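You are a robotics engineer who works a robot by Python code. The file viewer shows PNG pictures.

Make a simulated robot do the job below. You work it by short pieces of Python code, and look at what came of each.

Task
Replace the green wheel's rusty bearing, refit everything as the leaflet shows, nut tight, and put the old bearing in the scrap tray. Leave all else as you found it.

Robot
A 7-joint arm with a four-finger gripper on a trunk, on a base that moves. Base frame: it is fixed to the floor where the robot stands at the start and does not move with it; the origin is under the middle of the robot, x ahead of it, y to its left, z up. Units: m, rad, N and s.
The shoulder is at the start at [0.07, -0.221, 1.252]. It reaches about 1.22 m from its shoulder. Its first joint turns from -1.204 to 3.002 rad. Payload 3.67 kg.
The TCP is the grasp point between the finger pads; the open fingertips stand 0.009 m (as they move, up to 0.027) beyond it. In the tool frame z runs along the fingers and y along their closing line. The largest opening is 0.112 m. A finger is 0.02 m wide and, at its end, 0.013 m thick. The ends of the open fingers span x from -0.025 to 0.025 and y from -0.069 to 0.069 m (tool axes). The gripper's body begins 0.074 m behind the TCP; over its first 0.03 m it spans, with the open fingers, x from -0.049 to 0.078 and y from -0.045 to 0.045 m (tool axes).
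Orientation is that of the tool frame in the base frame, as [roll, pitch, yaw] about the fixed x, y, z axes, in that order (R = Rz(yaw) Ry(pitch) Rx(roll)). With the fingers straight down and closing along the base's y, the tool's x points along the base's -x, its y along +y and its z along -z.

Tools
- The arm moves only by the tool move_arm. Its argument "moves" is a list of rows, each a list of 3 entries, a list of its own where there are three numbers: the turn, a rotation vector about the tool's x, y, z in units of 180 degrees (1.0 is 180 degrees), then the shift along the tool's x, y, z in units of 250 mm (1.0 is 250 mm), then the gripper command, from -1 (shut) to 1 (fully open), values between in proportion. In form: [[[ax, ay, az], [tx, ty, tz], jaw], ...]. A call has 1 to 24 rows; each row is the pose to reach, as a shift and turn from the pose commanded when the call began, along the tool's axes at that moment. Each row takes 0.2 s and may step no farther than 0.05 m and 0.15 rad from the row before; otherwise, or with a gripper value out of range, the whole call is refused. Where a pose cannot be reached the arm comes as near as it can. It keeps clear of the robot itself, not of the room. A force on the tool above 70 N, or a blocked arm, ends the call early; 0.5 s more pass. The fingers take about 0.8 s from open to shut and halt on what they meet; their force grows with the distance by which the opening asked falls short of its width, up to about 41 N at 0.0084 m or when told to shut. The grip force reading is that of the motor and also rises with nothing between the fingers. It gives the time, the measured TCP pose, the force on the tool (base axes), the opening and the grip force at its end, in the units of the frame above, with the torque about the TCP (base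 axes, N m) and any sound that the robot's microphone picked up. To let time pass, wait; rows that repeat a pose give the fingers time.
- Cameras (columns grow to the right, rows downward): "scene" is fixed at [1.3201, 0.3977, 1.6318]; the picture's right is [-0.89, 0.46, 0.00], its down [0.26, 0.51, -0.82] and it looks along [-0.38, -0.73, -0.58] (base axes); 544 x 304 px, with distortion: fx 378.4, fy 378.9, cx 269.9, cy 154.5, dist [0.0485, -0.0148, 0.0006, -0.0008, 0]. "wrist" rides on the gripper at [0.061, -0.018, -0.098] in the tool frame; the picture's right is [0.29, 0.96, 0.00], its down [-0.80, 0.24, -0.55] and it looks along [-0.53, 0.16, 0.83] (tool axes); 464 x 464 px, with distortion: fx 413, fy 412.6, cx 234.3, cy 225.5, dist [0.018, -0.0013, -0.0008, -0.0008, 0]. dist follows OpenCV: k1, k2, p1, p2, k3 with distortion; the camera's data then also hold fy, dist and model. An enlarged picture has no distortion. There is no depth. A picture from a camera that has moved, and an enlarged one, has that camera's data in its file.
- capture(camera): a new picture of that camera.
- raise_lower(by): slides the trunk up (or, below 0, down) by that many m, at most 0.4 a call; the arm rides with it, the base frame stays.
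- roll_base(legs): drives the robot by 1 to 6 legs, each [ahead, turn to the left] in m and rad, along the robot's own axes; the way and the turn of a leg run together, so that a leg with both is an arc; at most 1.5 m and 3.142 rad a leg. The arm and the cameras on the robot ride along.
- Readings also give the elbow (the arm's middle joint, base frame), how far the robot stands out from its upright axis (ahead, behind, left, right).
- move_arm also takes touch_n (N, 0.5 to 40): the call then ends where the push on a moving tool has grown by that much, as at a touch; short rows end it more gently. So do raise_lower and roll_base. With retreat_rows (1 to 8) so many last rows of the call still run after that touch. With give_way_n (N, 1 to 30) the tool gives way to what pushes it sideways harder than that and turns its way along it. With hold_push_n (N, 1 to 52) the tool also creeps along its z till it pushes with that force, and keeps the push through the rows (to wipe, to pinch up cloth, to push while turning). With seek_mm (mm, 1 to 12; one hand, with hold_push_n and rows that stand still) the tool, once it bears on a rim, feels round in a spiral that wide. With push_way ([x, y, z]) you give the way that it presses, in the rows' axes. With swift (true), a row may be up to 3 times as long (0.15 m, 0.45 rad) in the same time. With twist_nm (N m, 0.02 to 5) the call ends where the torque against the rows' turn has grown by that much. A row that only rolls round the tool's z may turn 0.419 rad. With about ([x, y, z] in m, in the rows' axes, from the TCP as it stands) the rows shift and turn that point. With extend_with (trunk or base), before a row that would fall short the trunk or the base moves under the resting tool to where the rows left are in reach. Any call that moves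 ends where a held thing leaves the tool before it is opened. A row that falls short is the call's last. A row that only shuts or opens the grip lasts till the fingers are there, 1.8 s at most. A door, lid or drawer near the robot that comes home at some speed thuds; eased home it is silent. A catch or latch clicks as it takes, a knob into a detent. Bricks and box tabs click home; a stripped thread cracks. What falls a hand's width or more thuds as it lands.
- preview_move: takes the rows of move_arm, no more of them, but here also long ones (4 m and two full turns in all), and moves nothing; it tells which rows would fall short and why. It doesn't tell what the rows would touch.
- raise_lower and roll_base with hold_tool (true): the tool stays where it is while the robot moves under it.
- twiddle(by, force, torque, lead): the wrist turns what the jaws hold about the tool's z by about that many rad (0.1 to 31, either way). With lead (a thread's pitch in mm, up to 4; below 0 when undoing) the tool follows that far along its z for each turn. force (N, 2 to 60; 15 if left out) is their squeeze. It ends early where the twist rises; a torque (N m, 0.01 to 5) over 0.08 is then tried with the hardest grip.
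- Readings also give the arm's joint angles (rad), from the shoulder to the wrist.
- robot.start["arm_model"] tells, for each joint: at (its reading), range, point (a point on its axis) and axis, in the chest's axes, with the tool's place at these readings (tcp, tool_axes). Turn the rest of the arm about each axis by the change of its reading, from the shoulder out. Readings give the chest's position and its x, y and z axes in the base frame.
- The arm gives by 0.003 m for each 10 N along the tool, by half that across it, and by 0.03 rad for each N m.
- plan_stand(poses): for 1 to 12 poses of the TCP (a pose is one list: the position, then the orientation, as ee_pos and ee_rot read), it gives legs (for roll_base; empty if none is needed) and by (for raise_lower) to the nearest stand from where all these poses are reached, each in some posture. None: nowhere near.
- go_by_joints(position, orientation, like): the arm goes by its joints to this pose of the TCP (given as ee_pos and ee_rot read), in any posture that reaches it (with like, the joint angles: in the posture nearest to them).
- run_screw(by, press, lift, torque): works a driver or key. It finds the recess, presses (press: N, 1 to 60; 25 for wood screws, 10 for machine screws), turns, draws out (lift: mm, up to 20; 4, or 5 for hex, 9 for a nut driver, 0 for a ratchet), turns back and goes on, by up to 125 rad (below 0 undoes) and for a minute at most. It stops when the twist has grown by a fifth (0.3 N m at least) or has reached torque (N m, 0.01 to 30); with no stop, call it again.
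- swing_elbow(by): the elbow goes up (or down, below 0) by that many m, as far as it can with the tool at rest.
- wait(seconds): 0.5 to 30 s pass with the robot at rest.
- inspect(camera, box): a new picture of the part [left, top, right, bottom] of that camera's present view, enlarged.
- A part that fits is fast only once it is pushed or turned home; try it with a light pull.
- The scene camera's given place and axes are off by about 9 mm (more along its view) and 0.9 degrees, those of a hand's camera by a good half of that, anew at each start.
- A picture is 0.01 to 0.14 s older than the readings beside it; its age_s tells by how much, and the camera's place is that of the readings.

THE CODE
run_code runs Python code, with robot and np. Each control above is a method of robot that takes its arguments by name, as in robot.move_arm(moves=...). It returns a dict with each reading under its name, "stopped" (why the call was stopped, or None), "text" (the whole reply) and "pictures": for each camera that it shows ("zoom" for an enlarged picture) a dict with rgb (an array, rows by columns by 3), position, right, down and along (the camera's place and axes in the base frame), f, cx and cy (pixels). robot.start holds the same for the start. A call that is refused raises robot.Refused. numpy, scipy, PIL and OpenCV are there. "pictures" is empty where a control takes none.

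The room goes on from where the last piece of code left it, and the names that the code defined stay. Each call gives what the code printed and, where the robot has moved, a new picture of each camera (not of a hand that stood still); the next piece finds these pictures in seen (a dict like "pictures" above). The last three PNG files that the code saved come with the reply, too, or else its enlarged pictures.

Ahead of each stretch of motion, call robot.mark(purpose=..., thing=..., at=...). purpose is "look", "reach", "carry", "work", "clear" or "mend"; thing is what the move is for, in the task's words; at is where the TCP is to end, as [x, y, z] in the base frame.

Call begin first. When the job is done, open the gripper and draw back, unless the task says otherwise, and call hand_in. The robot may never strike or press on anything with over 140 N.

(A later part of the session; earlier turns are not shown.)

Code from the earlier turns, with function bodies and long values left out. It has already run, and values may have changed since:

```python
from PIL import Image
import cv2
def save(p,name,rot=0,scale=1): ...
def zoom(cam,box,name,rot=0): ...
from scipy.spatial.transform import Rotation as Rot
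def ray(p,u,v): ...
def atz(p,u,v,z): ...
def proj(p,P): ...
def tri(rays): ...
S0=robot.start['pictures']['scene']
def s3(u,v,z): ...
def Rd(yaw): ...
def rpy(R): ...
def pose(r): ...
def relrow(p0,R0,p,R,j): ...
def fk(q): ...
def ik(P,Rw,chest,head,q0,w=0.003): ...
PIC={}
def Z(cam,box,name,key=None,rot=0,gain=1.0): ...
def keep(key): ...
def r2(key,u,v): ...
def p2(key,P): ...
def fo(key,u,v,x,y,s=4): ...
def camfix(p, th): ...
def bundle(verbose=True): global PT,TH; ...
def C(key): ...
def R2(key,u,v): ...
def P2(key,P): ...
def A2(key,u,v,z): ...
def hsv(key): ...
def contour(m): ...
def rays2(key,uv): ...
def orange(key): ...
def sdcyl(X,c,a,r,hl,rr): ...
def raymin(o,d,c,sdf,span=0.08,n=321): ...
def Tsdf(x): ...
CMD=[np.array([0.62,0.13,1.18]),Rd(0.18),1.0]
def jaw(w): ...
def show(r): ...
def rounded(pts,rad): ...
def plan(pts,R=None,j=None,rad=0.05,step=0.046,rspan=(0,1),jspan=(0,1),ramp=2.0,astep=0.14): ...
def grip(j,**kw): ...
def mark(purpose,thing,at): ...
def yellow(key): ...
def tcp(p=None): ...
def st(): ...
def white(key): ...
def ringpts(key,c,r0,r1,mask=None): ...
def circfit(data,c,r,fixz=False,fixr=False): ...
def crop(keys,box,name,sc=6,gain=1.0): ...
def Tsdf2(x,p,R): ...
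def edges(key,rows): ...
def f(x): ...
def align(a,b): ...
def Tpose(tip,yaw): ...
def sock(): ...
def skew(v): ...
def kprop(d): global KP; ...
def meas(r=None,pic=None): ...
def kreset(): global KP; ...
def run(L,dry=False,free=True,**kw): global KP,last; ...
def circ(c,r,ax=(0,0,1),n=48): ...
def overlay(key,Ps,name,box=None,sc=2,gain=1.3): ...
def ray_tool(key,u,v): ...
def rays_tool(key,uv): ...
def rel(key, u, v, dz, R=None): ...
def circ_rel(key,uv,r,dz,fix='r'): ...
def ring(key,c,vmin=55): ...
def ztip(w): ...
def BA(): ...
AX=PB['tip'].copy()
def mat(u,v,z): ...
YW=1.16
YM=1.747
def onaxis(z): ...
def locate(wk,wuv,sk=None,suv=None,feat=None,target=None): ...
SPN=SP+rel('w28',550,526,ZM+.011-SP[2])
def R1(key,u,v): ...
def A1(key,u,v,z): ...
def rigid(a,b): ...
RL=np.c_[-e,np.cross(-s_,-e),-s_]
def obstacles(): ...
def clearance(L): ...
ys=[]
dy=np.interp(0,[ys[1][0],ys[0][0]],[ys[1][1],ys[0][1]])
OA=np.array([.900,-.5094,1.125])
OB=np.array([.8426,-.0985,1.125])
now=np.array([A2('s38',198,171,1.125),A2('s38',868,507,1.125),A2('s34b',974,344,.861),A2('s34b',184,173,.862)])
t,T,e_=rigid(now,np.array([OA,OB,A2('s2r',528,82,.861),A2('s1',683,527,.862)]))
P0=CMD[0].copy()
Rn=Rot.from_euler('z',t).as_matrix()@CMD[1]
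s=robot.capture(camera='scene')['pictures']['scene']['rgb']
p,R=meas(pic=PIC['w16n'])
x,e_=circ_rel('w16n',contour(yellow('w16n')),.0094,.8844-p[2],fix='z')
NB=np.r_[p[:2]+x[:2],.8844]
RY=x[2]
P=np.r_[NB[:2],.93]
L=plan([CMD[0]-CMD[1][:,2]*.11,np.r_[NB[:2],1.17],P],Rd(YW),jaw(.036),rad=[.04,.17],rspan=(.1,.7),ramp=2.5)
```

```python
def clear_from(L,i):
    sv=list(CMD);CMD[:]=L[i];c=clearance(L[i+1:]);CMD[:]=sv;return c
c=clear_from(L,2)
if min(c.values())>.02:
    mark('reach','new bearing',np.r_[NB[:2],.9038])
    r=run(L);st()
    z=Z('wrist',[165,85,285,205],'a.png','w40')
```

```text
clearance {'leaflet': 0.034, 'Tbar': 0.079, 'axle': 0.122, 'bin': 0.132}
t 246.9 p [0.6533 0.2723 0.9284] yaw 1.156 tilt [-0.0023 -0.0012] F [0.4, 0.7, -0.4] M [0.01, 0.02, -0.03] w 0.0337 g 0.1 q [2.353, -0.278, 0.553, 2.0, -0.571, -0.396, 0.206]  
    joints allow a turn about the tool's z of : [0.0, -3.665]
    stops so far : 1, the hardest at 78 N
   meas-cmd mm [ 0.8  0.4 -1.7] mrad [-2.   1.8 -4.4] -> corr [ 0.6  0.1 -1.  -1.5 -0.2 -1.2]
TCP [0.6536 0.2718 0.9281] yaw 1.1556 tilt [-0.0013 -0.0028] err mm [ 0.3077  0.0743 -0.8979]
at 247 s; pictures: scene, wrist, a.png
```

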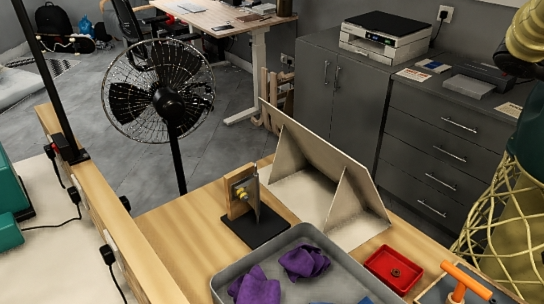

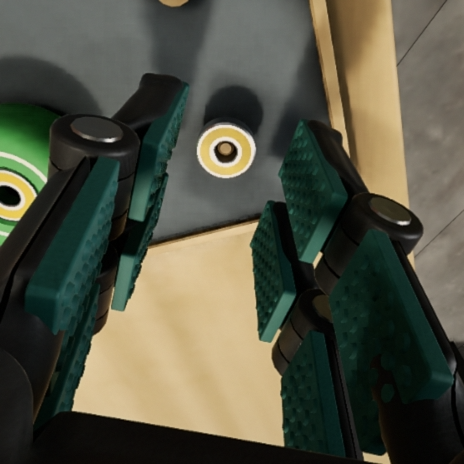

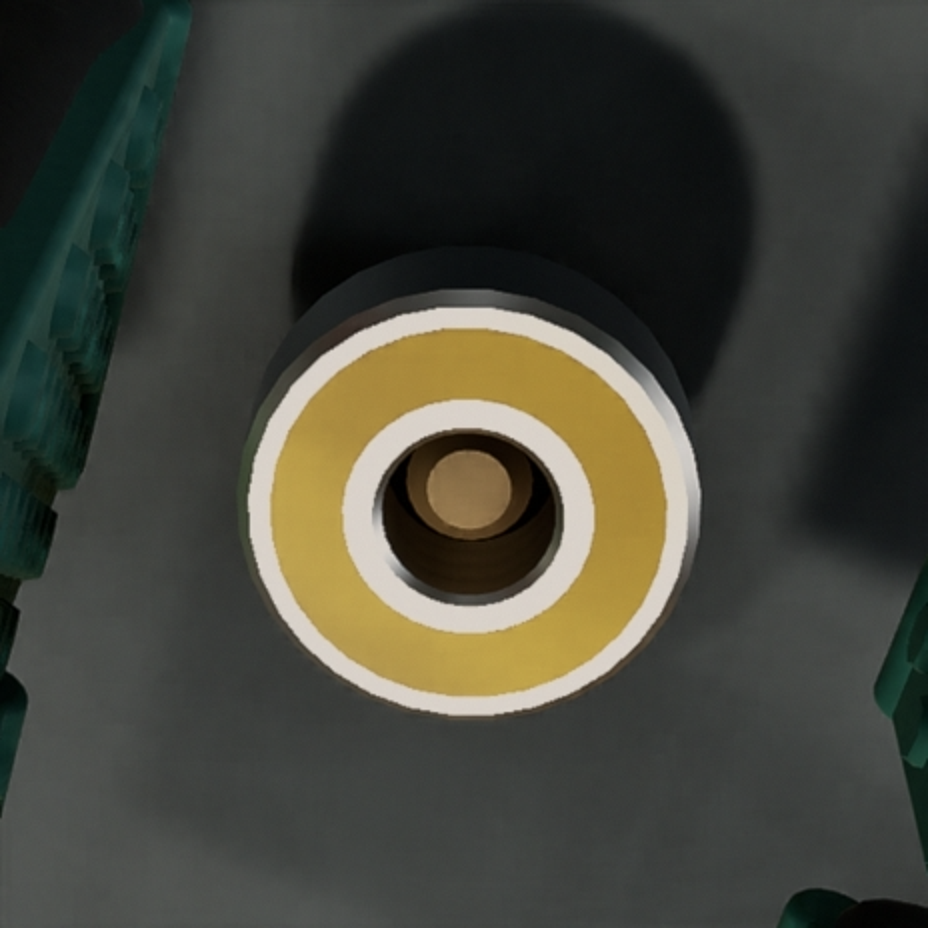

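```python
def yellow(key,vmin=70):
    h=hsv(key);return (h[...,0]>14)&(h[...,0]<32)&(h[...,1]>110)&(h[...,2]>vmin)
p,R=meas();c=contour(yellow('w40'))
x,e_=circ_rel('w40',c,RY,.8844-p[2],fix='z');print(x,e_,circ_rel('w40',c,RY,.8844-p[2]),.8844-p[2],RY)
P=np.r_[(CMD[0][:2]+p[:2])/2+x[:2],.9038];print(P)
L=plan([P+[0,0,.012],P],Rd(YW),jaw(.030),rad=.005,step=.01)+[(P,Rd(YW),jaw(.025)),(P,Rd(YW),jaw(.014))]
r=run(L,free=False);st()
z=Z('wrist',[160,105,280,225],'a.png','w41',gain=1.3)
```

```text
[-0.0004 -0.0001  0.0092] 0.017077721698403187 (array([-0.0002,  0.0009, -0.0462]), np.float64(0.01707771320219885)) -0.04385690208152859 0.009387014426006542
[0.6529 0.2718 0.9038]
t 249.3 p [0.6556 0.2722 0.9045] yaw 1.156 tilt [-0.0041 -0.0004] F [0.3, -0.4, 0.0] M [-0.02, 0.0, 0.02] w 0.0194 g 20.0 q [2.318, -0.305, 0.529, 1.988, -0.574, -0.363, 0.211]  
    mean force : [-0.18, 0.15, -0.2]
    joints allow a turn about the tool's z of : [0.0, -3.665]
    stops so far : 1, the hardest at 78 N
   meas-cmd mm [1.3 1.2 0.6]
TCP [0.6529 0.2739 0.9043] yaw 1.1579 tilt [-0.0033 -0.0007] err mm [-0.012   2.0263  0.5309]
at 249 s; pictures: scene, wrist, a.png
```

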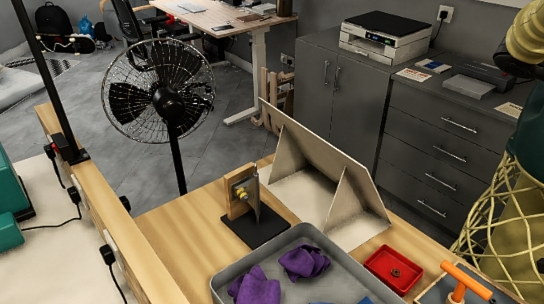

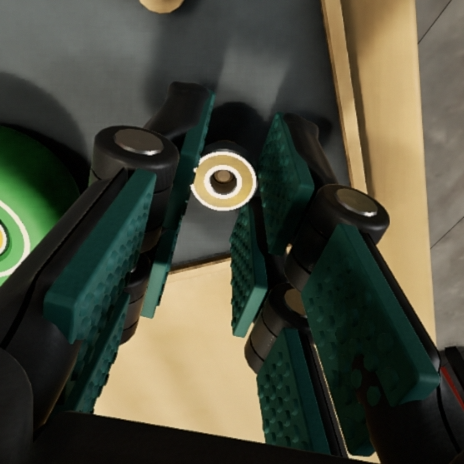

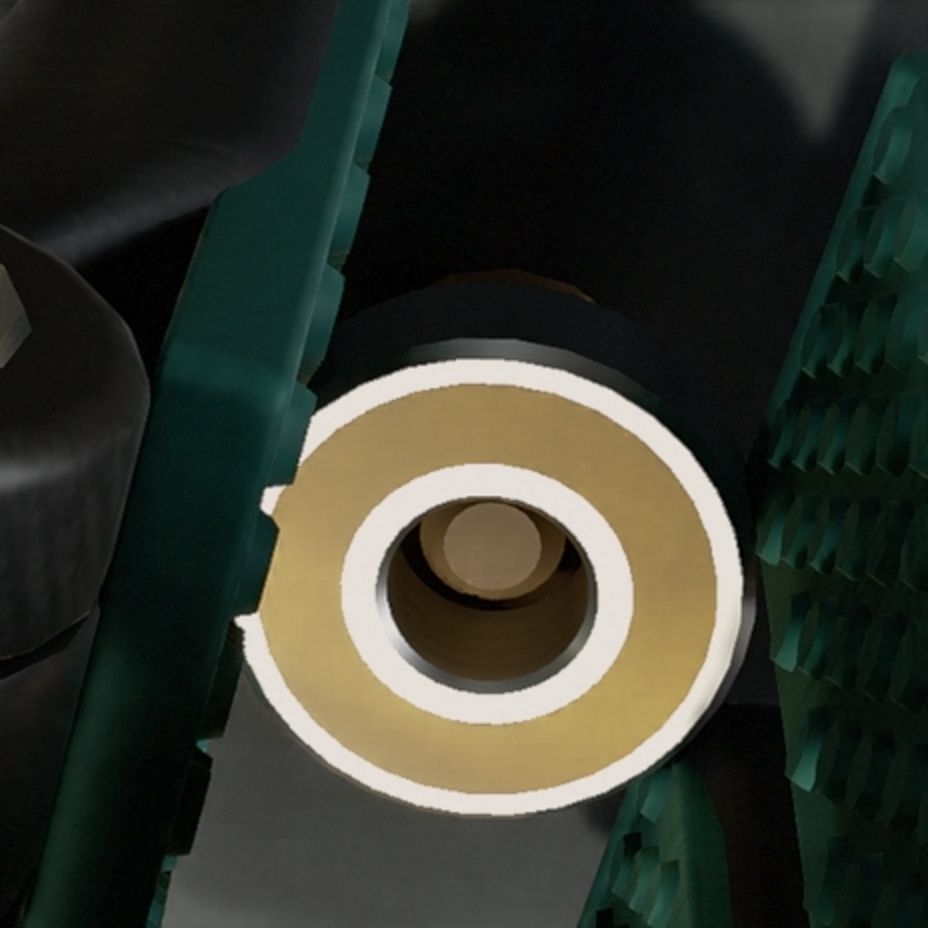

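```python
def to_axle(z,j=None,yaw=None,**k):
    return plan([np.r_[CMD[0][:2],1.19],onaxis(1.2),onaxis(z)],Rd(YW if yaw is None else yaw),j,rad=[.15,.06],rspan=(.3,.85),ramp=3,**k)
L=to_axle(1.115);run(L,dry=True);c=clearance(L)
if min(c['leaflet'],c['Tbar'])>.02:
    mark('carry','new bearing onto the axle',onaxis(1.072))
    r=run(L);st()
    z=Z('scene',[212,124,302,174],'a.png','s42')
    z=Z('wrist',[160,105,280,225],'b.png','w42',gain=1.3)
```

```text
24 every row is in reach
clearance {'leaflet': 0.041, 'Tbar': 0.072, 'axle': 0.005, 'bin': 0.124}
t 255.1 p [ 1.0272 -0.2852  1.1154] yaw 1.156 tilt [-0.0041 -0.0004] F [-0.1, -0.1, 0.2] M [0.03, -0.03, 0.01] w 0.0191 g 20.1 q [2.464, 0.721, 0.234, 1.539, -0.822, -1.084, -0.733]  
    joints allow a turn about the tool's z of : [4.887, -2.443]
    stops so far : 1, the hardest at 78 N
   meas-cmd mm [2.  0.1 0.8] mrad [-0.6  3.2 -3.3] -> corr [ 0.6  0.2  0.2 -0.3  0.2  0.6]
TCP [ 1.0267 -0.2847  1.1162] yaw 1.1578 tilt [-0.0022 -0.0008] err mm [1.2027 0.2152 1.0143]
at 255 s; pictures: scene, wrist, a.png, b.png
```

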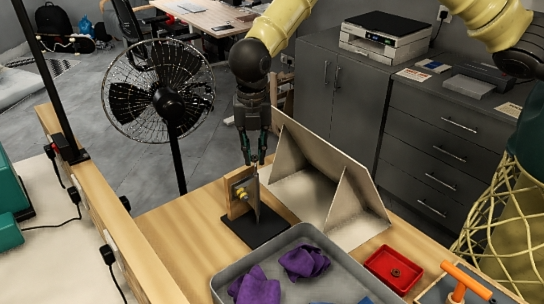

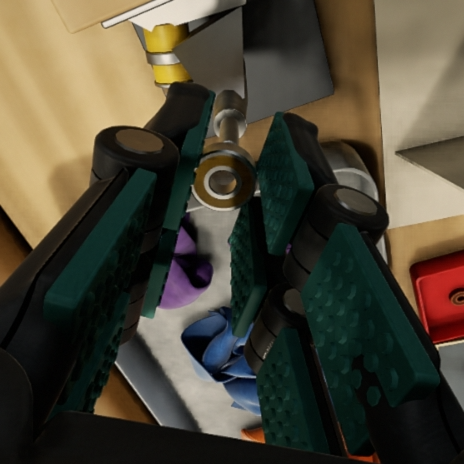

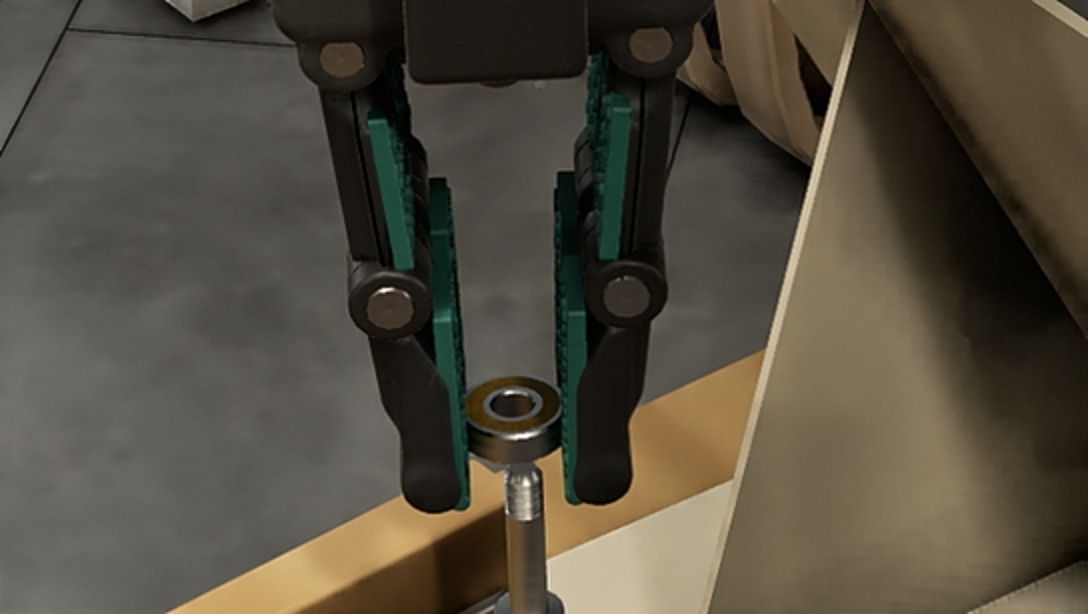

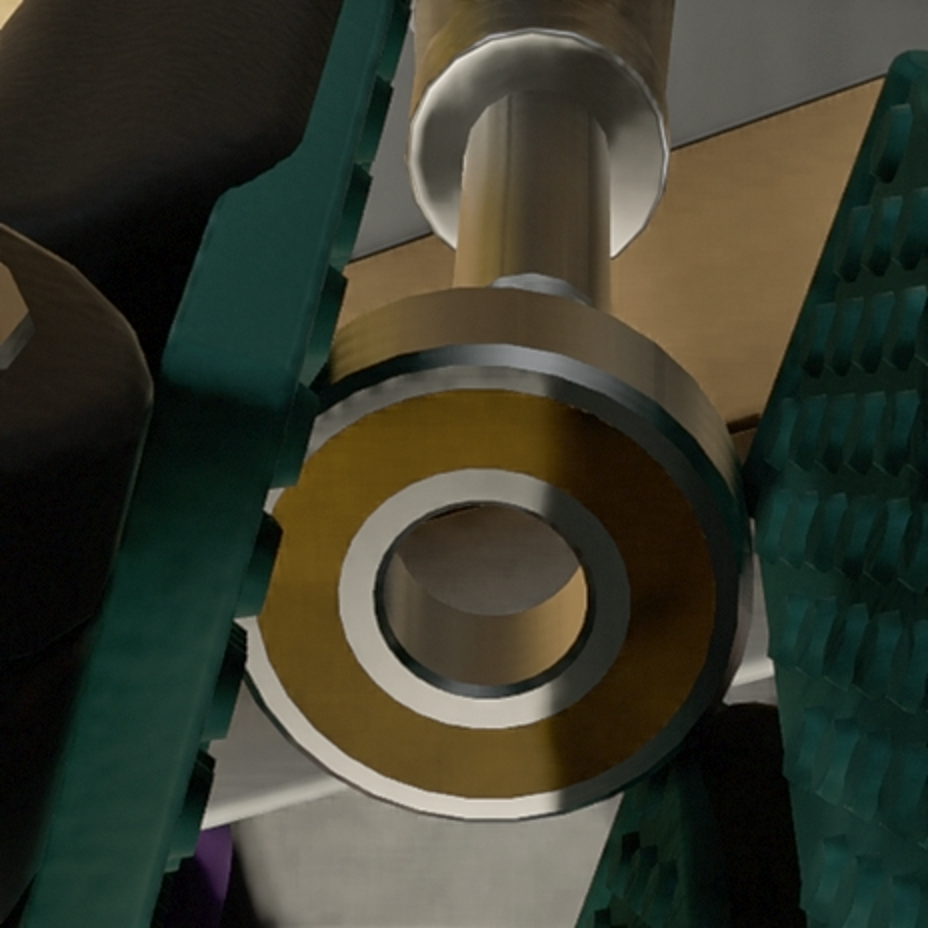

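```python
x=locate('w42',(539,152),'s42',(496.5,53),target=onaxis(1.0449))
p,R=meas();o,d=ray_tool('w42',484,598);B=o+d*(0-o[0])/d[0];print('bearing top in tool',B,A2('s42',513,404,x[2]-B[2]))
P=CMD[0]+np.r_[(AX-x)[:2]*.7+(AX-CMD[0])[:2]*.3,0];P[2]=1.1085
r=run([(np.r_[P[:2],1.113],Rd(YW),CMD[2]),(np.r_[P[:2],1.1105],Rd(YW),CMD[2]),(P,Rd(YW),CMD[2])],touch_n=4);st()
z=Z('scene',[212,124,302,174],'a.png','s43')
z=Z('wrist',[160,105,280,225],'b.png','w43',gain=1.3)
```

```text
TCP [ 1.0267 -0.2848  1.1156] to axle mm [-1.6956 -0.2425] cmd [ 1.0255 -0.2849  1.1152]
bearing top in tool [ 0.     -0.      0.0208] [ 1.0254 -0.2866  1.0948]
t 256.4 p [ 1.0251 -0.2858  1.1082] yaw 1.156 tilt [-0.0041 -0.0004] F [0.2, -0.1, -0.4] M [0.0, -0.02, 0.0] w 0.0191 g 19.2 q [2.459, 0.723, 0.23, 1.546, -0.824, -1.072, -0.731]  
    joints allow a turn about the tool's z of : [4.887, -2.443]
    stops so far : 1, the hardest at 78 N
   meas-cmd mm [ 0.5 -0.4 -0. ] mrad [-0.6  4.6 -3.3] -> corr [ 0.1 -0.1 -0.1 -0.2  0.6 -0.2]
TCP [ 1.0242 -0.2852  1.1087] yaw 1.1579 tilt [-0.0051 -0.0009] err mm [-0.016   0.0223  0.2717]
at 256 s; pictures: scene, wrist, a.png, b.png
```

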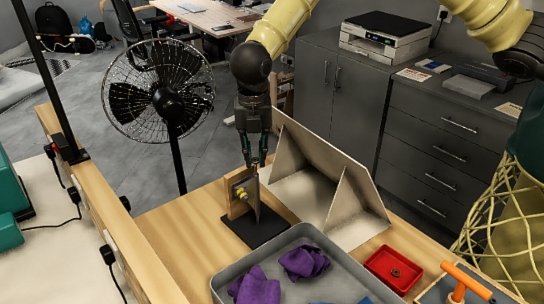

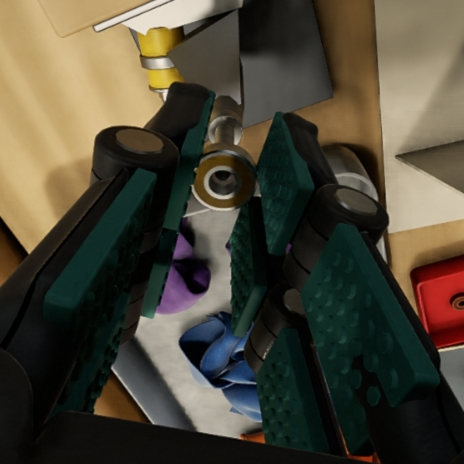

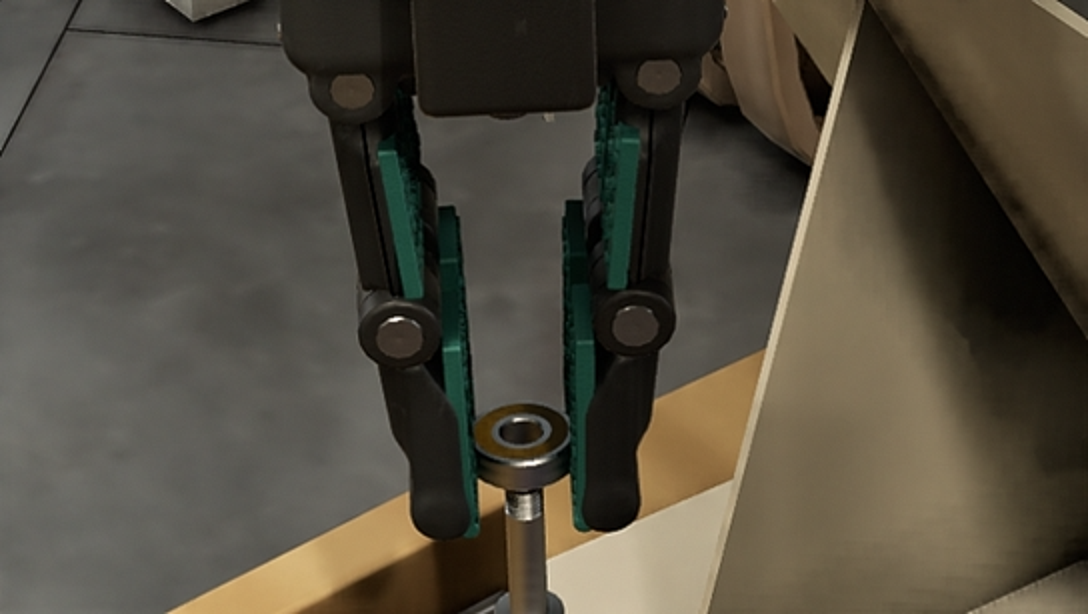

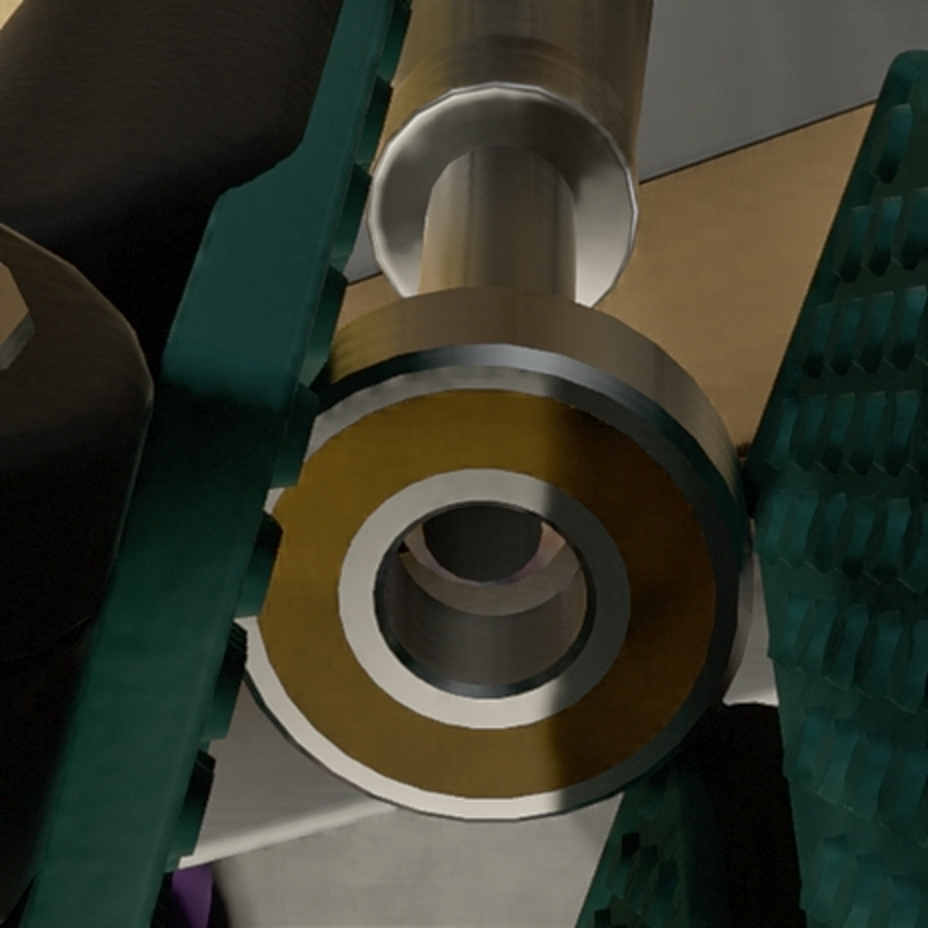

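```python
P=CMD[0]+[.0003,.0001,0]
L=[(np.r_[P[:2],z],Rd(YW),CMD[2]) for z in [1.107,1.105,1.103,1.100,1.096,1.091,1.086,1.081,1.077,1.0745,1.073,1.0715,1.070,1.069]]
r=run(L,touch_n=6);st()
z=Z('scene',[212,134,302,184],'a.png','s44')
z=Z('wrist',[160,125,280,245],'b.png','w44',gain=1.3)
```

```text
t 259.9 p [ 1.0252 -0.2855  1.072 ] yaw 1.156 tilt [-0.0023 -0.0012] F [1.6, -0.3, 2.0] M [-0.01, -0.05, 0.01] w 0.0191 g 19.3 q [2.41, 0.73, 0.232, 1.555, -0.846, -1.019, -0.717] STOP stopped in row 14: the force on the tool changed by as much as was asked; the commanded pose now lies on the row's line, as far along as the tool got
    joints allow a turn about the tool's z of : [5.061, -2.443]
    stops so far : 1, the hardest at 78 N
    stopped in row 14 : the force on the tool changed by as much as was asked; the commanded pose now lies on the row's line, as far along as the tool got
   meas-cmd mm [0.1 0.2 0. ] mrad [-1.5  2.2 -3.8] -> corr [ 0.   0.   0.  -0.2  0.3 -1.1]
TCP [ 1.0241 -0.2844  1.0718] yaw 1.1568 tilt [-0.0021 -0.0018] err mm [-0.4615  0.6931 -0.1137]
at 260 s; pictures: scene, wrist, a.png, b.png
```

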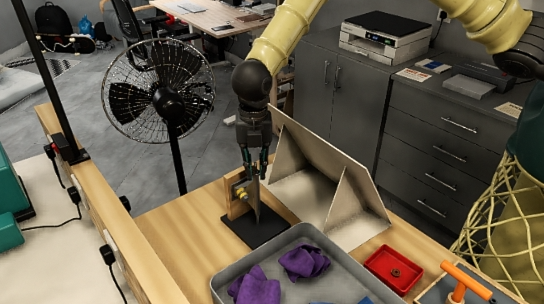

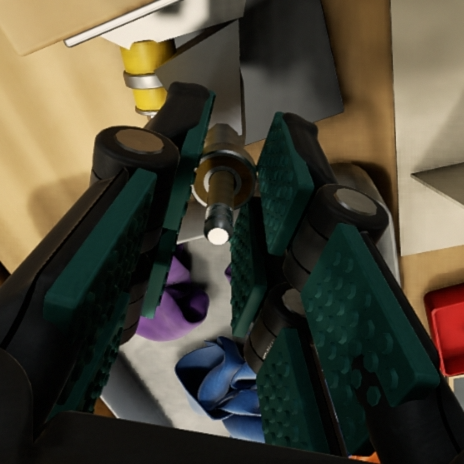

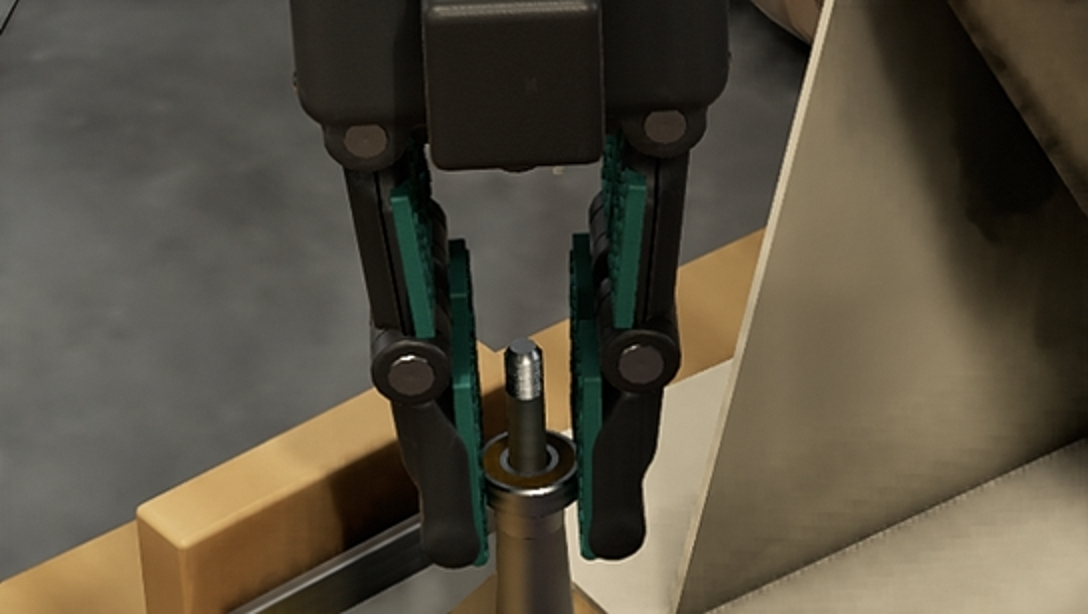

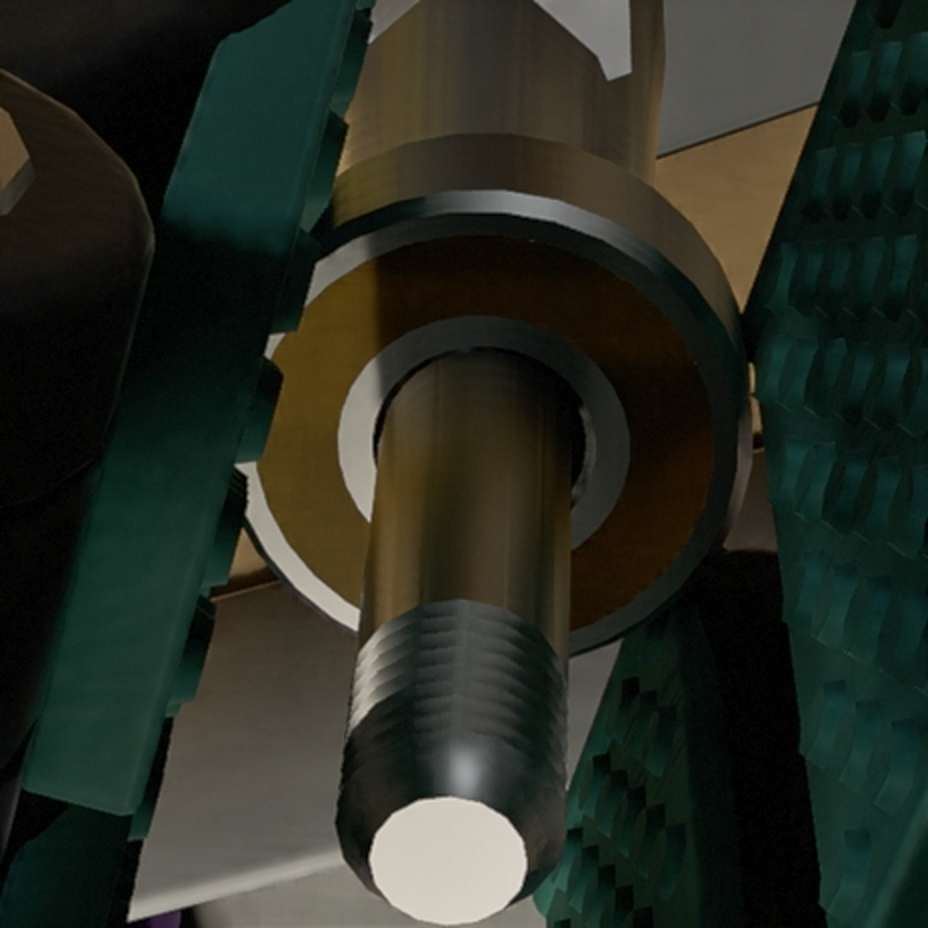

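```python
def to_mat(P,yaw,j=None,**k):
    return plan([np.r_[CMD[0][:2],1.2],np.r_[P[:2],1.19],P],Rd(yaw),j,rad=[.06,.15],rspan=(.12,.7),ramp=3,**k)
mark('clear','new bearing',onaxis(1.15))
r=grip(jaw(.03))
L=to_mat(np.r_[SPN[:2],.922],YM,jaw(.026),jspan=(.5,.55));run(L,dry=True);c=clearance(L)
if min(c['leaflet'],c['Tbar'])>.015:
    mark('reach','red spacer',np.r_[SPN[:2],.898])
    r=run(L);st()
    z=Z('wrist',[165,85,285,205],'a.png','w45',gain=1.3)
    z=Z('scene',[212,142,302,192],'b.png','s45')
    crop(['s22','s45'],[440,220,620,440],'b.png',6,1.2)
```

```text
t 260.4 p [ 1.0256 -0.2841  1.069 ] yaw 1.156 tilt [-0.0041 -0.0004] F [-1.2, -0.6, 0.5] M [-0.02, 0.0, 0.01] w 0.0304 g 0.2 q [2.41, 0.728, 0.234, 1.555, -0.845, -1.019, -0.716]  
    mean force : [0.18, 0.14, 0.38]
    joints allow a turn about the tool's z of : [5.061, -2.443]
    stops so far : 1, the hardest at 78 N
   meas-cmd mm [ 0.1  1.5 -2.3] mrad [ 0.1  4.4 -2. ] -> corr [ 0.   0.3 -1.1  0.   0.5 -0.4]
22 every row is in reach
clearance {'leaflet': 0.038, 'Tbar': 0.032, 'axle': -0.004, 'bin': 0.143}
t 265.7 p [0.683  0.1078 0.923 ] yaw 1.746 tilt [-0.0017  0.0007] F [0.1, -0.3, 0.0] M [-0.01, 0.04, 0.02] w 0.0262 g 0.1 q [2.342, -0.009, 0.403, 2.211, -1.033, -0.325, -0.192]  
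    joints allow a turn about the tool's z of : [2.618, -2.967]
    stops so far : 1, the hardest at 78 N
   meas-cmd mm [1.6 1.7 1.6] mrad [ 1.3  2.2 -1. ] -> corr [ 1.1  1.2  0.9  1.   0.6 -2.8]
TCP [0.6808 0.1075 0.9242] yaw 1.7465 tilt [-0.0026  0.0019] err mm [-0.5927  0.3579  1.2708]
at 266 s; pictures: scene, wrist, a.png, b.png
```

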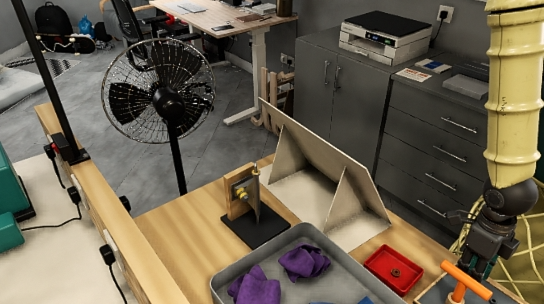

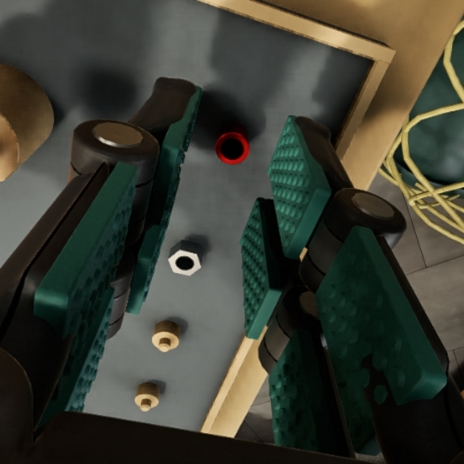

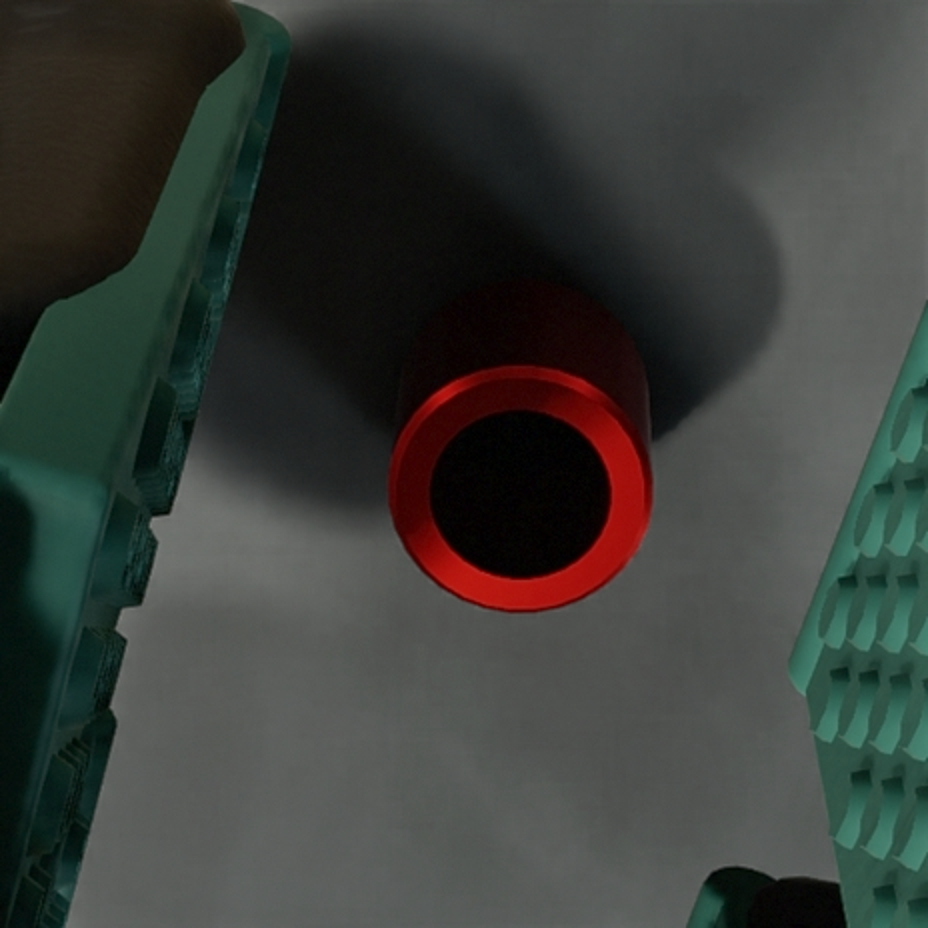

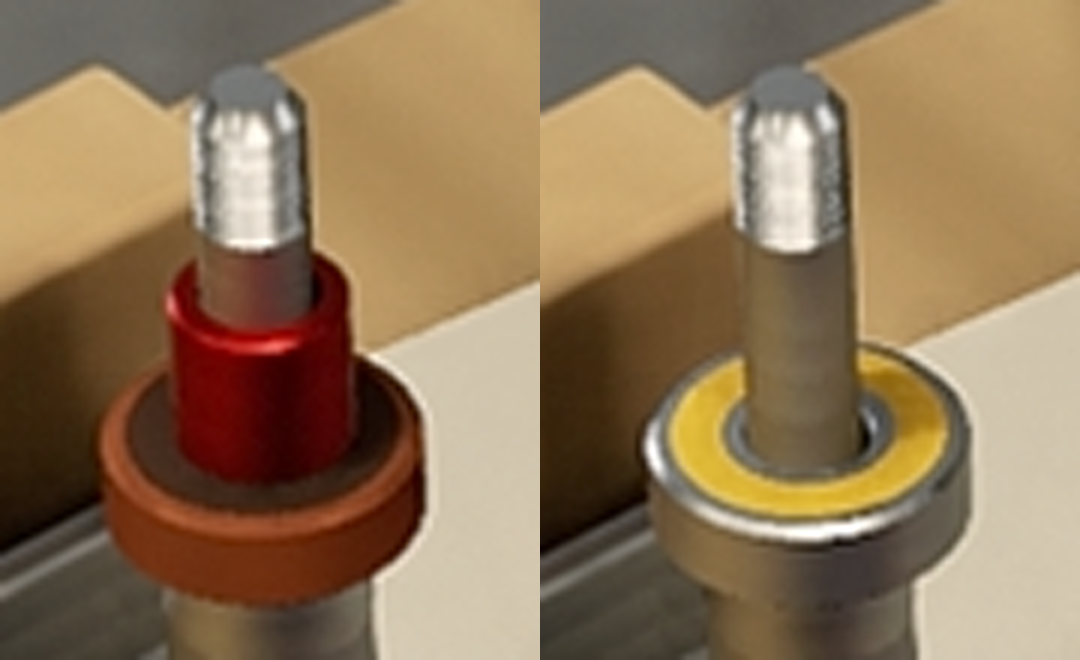

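```python
z=Z('wrist',[145,215,225,295],'b.png','w45n',gain=1.3)
p,R=meas();t=rel('w45',520.5,494,.8805-p[2]);print(t)
P=np.r_[(CMD[0][:2]+p[:2])/2+t[:2],.8978];print(P)
r=run(plan([P+[0,0,.014],P],Rd(YM),jaw(.018),rad=.005,step=.009));st()
z=Z('wrist',[160,125,280,245],'a.png','w46',gain=1.6)
def redc(key):
    im=PIC[key]['rgb'].astype(int);m=(im[...,0]>45)&(im[...,0]>2.5*im[...,1])
    cs,h=cv2.findContours(m.astype(np.uint8),cv2.RETR_CCOMP,cv2.CHAIN_APPROX_NONE)
    c=max([c for c,k in zip(cs,h[0]) if k[3]>=0],key=cv2.contourArea);e=cv2.fitEllipse(c);print(e);return np.array(e[0])*2+.5
uv=redc('w46');p,R=meas();t=rel('w46',*uv,.8805-p[2]);print(uv,t,R.T@t)
```

```text
[-0.0019 -0.0026 -0.0431]
[0.6798 0.1048 0.8978]
t 267.2 p [0.6786 0.103  0.8982] yaw 1.755 tilt [-0.0039  0.0013] F [-1.4, -0.6, -0.4] M [-0.01, -0.02, -0.01] w 0.0172 g 0.0 q [2.311, -0.063, 0.361, 2.206, -1.059, -0.255, -0.168]  
    joints allow a turn about the tool's z of : [2.793, -2.967]
    stops so far : 1, the hardest at 78 N
   meas-cmd mm [-1.2 -2.   0.7] mrad [1.1 3.1 7.5] -> corr [-0.7 -0.7  0.2 -0.   0.4  1.8]
TCP [0.6785 0.1026 0.8988] yaw 1.7544 tilt [-0.0023  0.0009] err mm [-0.51   -1.4423  0.7738]
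Traceback (most recent call last):
  File "code82", line 11, in <module>
    uv=redc('w46');p,R=meas();t=rel('w46',*uv,.8805-p[2]);print(uv,t,R.T@t)
  File "code82", line 10, in redc
    c=max([c for c,k in zip(cs,h[0]) if k[3]>=0],key=cv2.contourArea);e=cv2.fitEllipse(c);print(e);return np.array(e[0])*2+.5
ValueError: max() iterable argument is empty
at 267 s; pictures: scene, wrist, b.png, a.png
```

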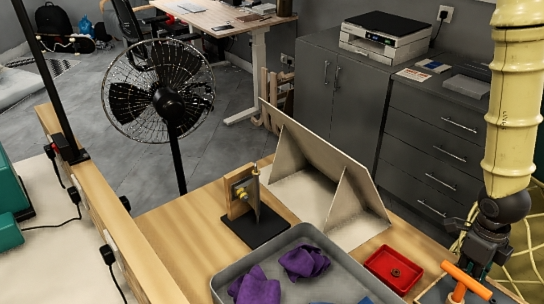

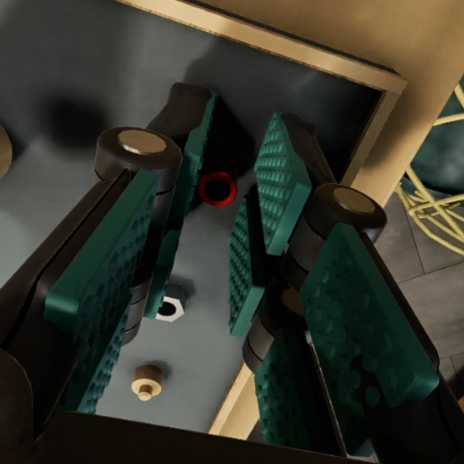

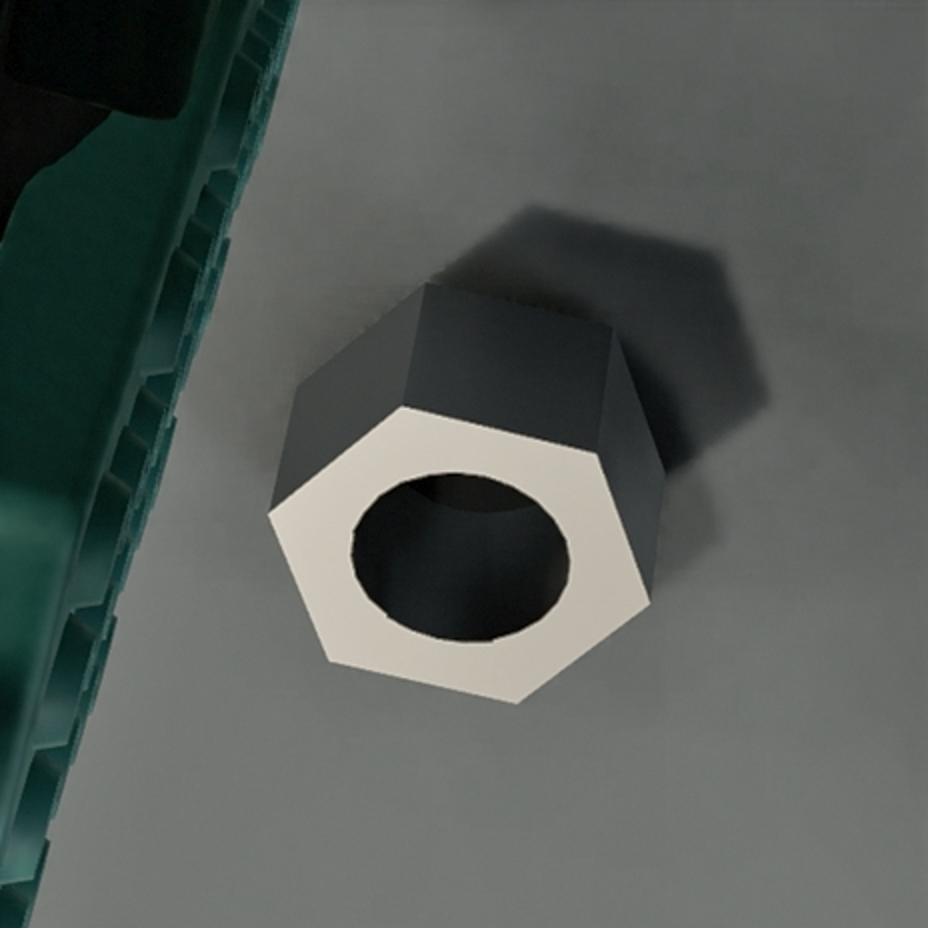

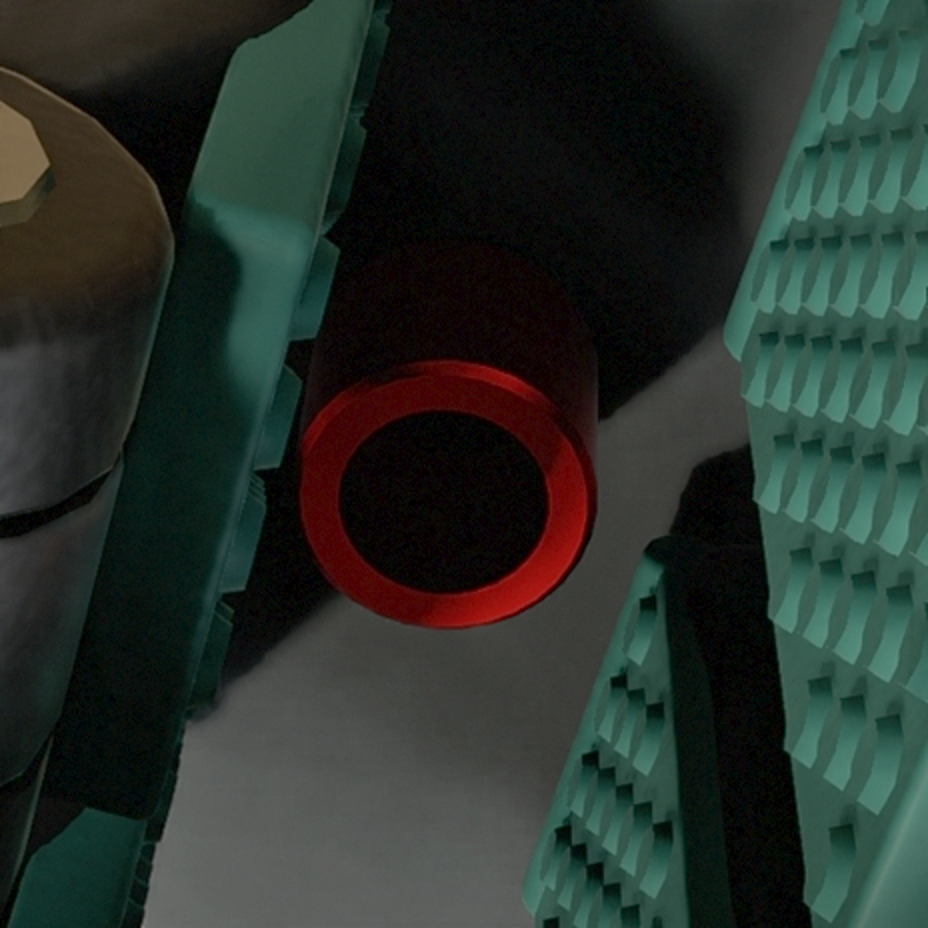

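```python
p,R=meas();t=rel('w46',444,502,.8805-p[2]);print(t,R.T@t,'ref',R.T@rel('w46',484,485,-.0175))
P=CMD[0]+np.r_[t[:2]*.7,-.0003]
r=run([(P,Rd(YM),jaw(.018)),(P,Rd(YM),jaw(.0145))]);
z=Z('wrist',[160,125,280,245],'a.png','w47',gain=1.6)
```

```text
[ 0.0008  0.0018 -0.018 ] [-0.0016 -0.0012  0.018 ] ref [-0.0001  0.0001  0.0175]
t 267.9 p [0.6791 0.1053 0.8959] yaw 1.746 tilt [-0.0045 -0.0008] F [0.4, -0.8, 0.9] M [0.0, -0.02, 0.01] w 0.0146 g 0.1 q [2.309, -0.065, 0.363, 2.206, -1.054, -0.253, -0.161]  
    joints allow a turn about the tool's z of : [2.793, -3.142]
    stops so far : 1, the hardest at 78 N
   meas-cmd mm [-0.4  0.1 -0.7] mrad [ 0.5  3.9 -1.5] -> corr [-0.1  0.  -0.2 -0.2  0.2 -0. ]
at 268 s; pictures: scene, wrist, a.png
```

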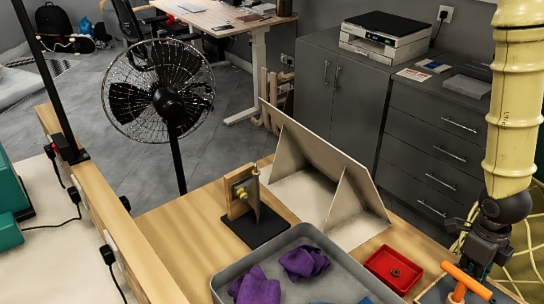

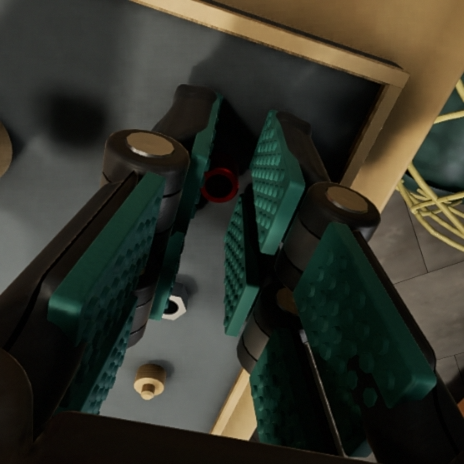

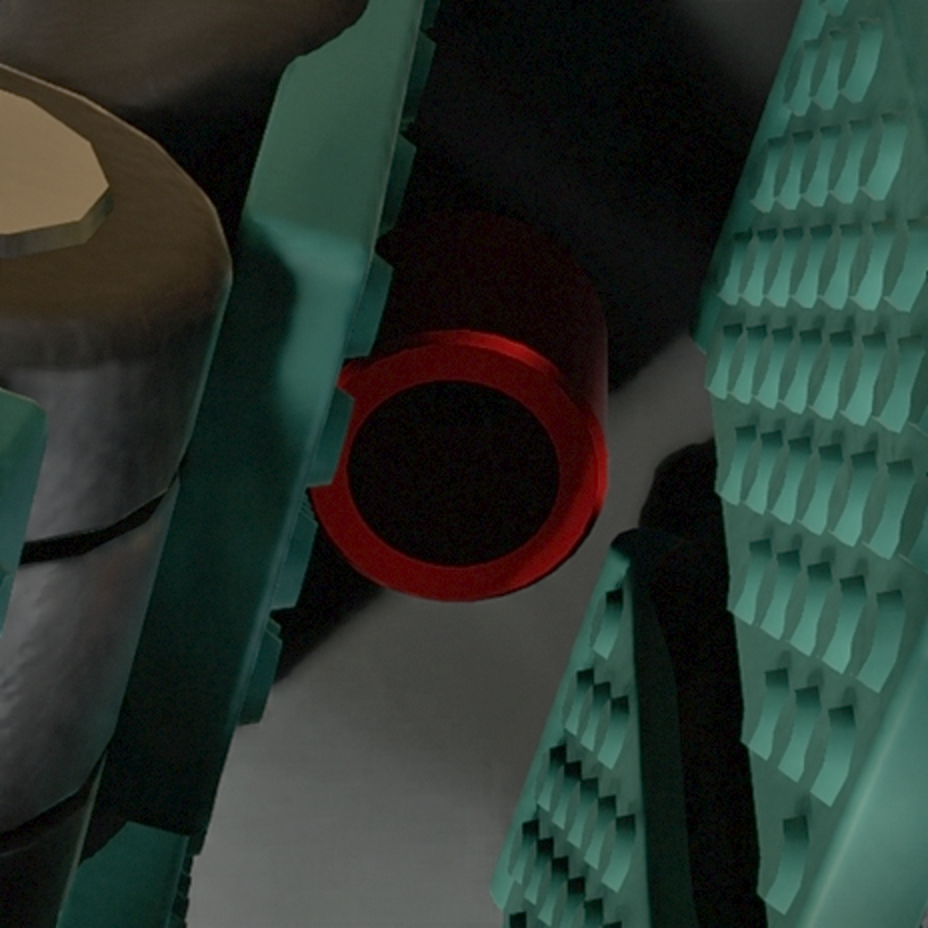

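```python
p,R=meas();t=rel('w47',453,473,-.017);print(t,R.T@t)
P=CMD[0]+np.r_[t[:2]*.7,.0004]
r=run([(P,Rd(YM),jaw(.0145)),(P,Rd(YM),jaw(.0035))],free=False);
z=Z('wrist',[160,125,280,245],'a.png','w48',gain=1.6)
```

```text
[ 0.0013 -0.0001 -0.017 ] [ 0.0003 -0.0013  0.017 ]
t 268.7 p [0.6814 0.1035 0.8978] yaw 1.746 tilt [-0.0045 -0.0008] F [0.3, 0.8, -0.6] M [-0.03, -0.03, -0.03] w 0.0058 g 13.2 q [2.309, -0.054, 0.367, 2.204, -1.063, -0.264, -0.159]  
    joints allow a turn about the tool's z of : [2.793, -2.967]
    stops so far : 1, the hardest at 78 N
   meas-cmd mm [-0.  -0.8  0.5]
at 269 s; pictures: scene, wrist, a.png
```

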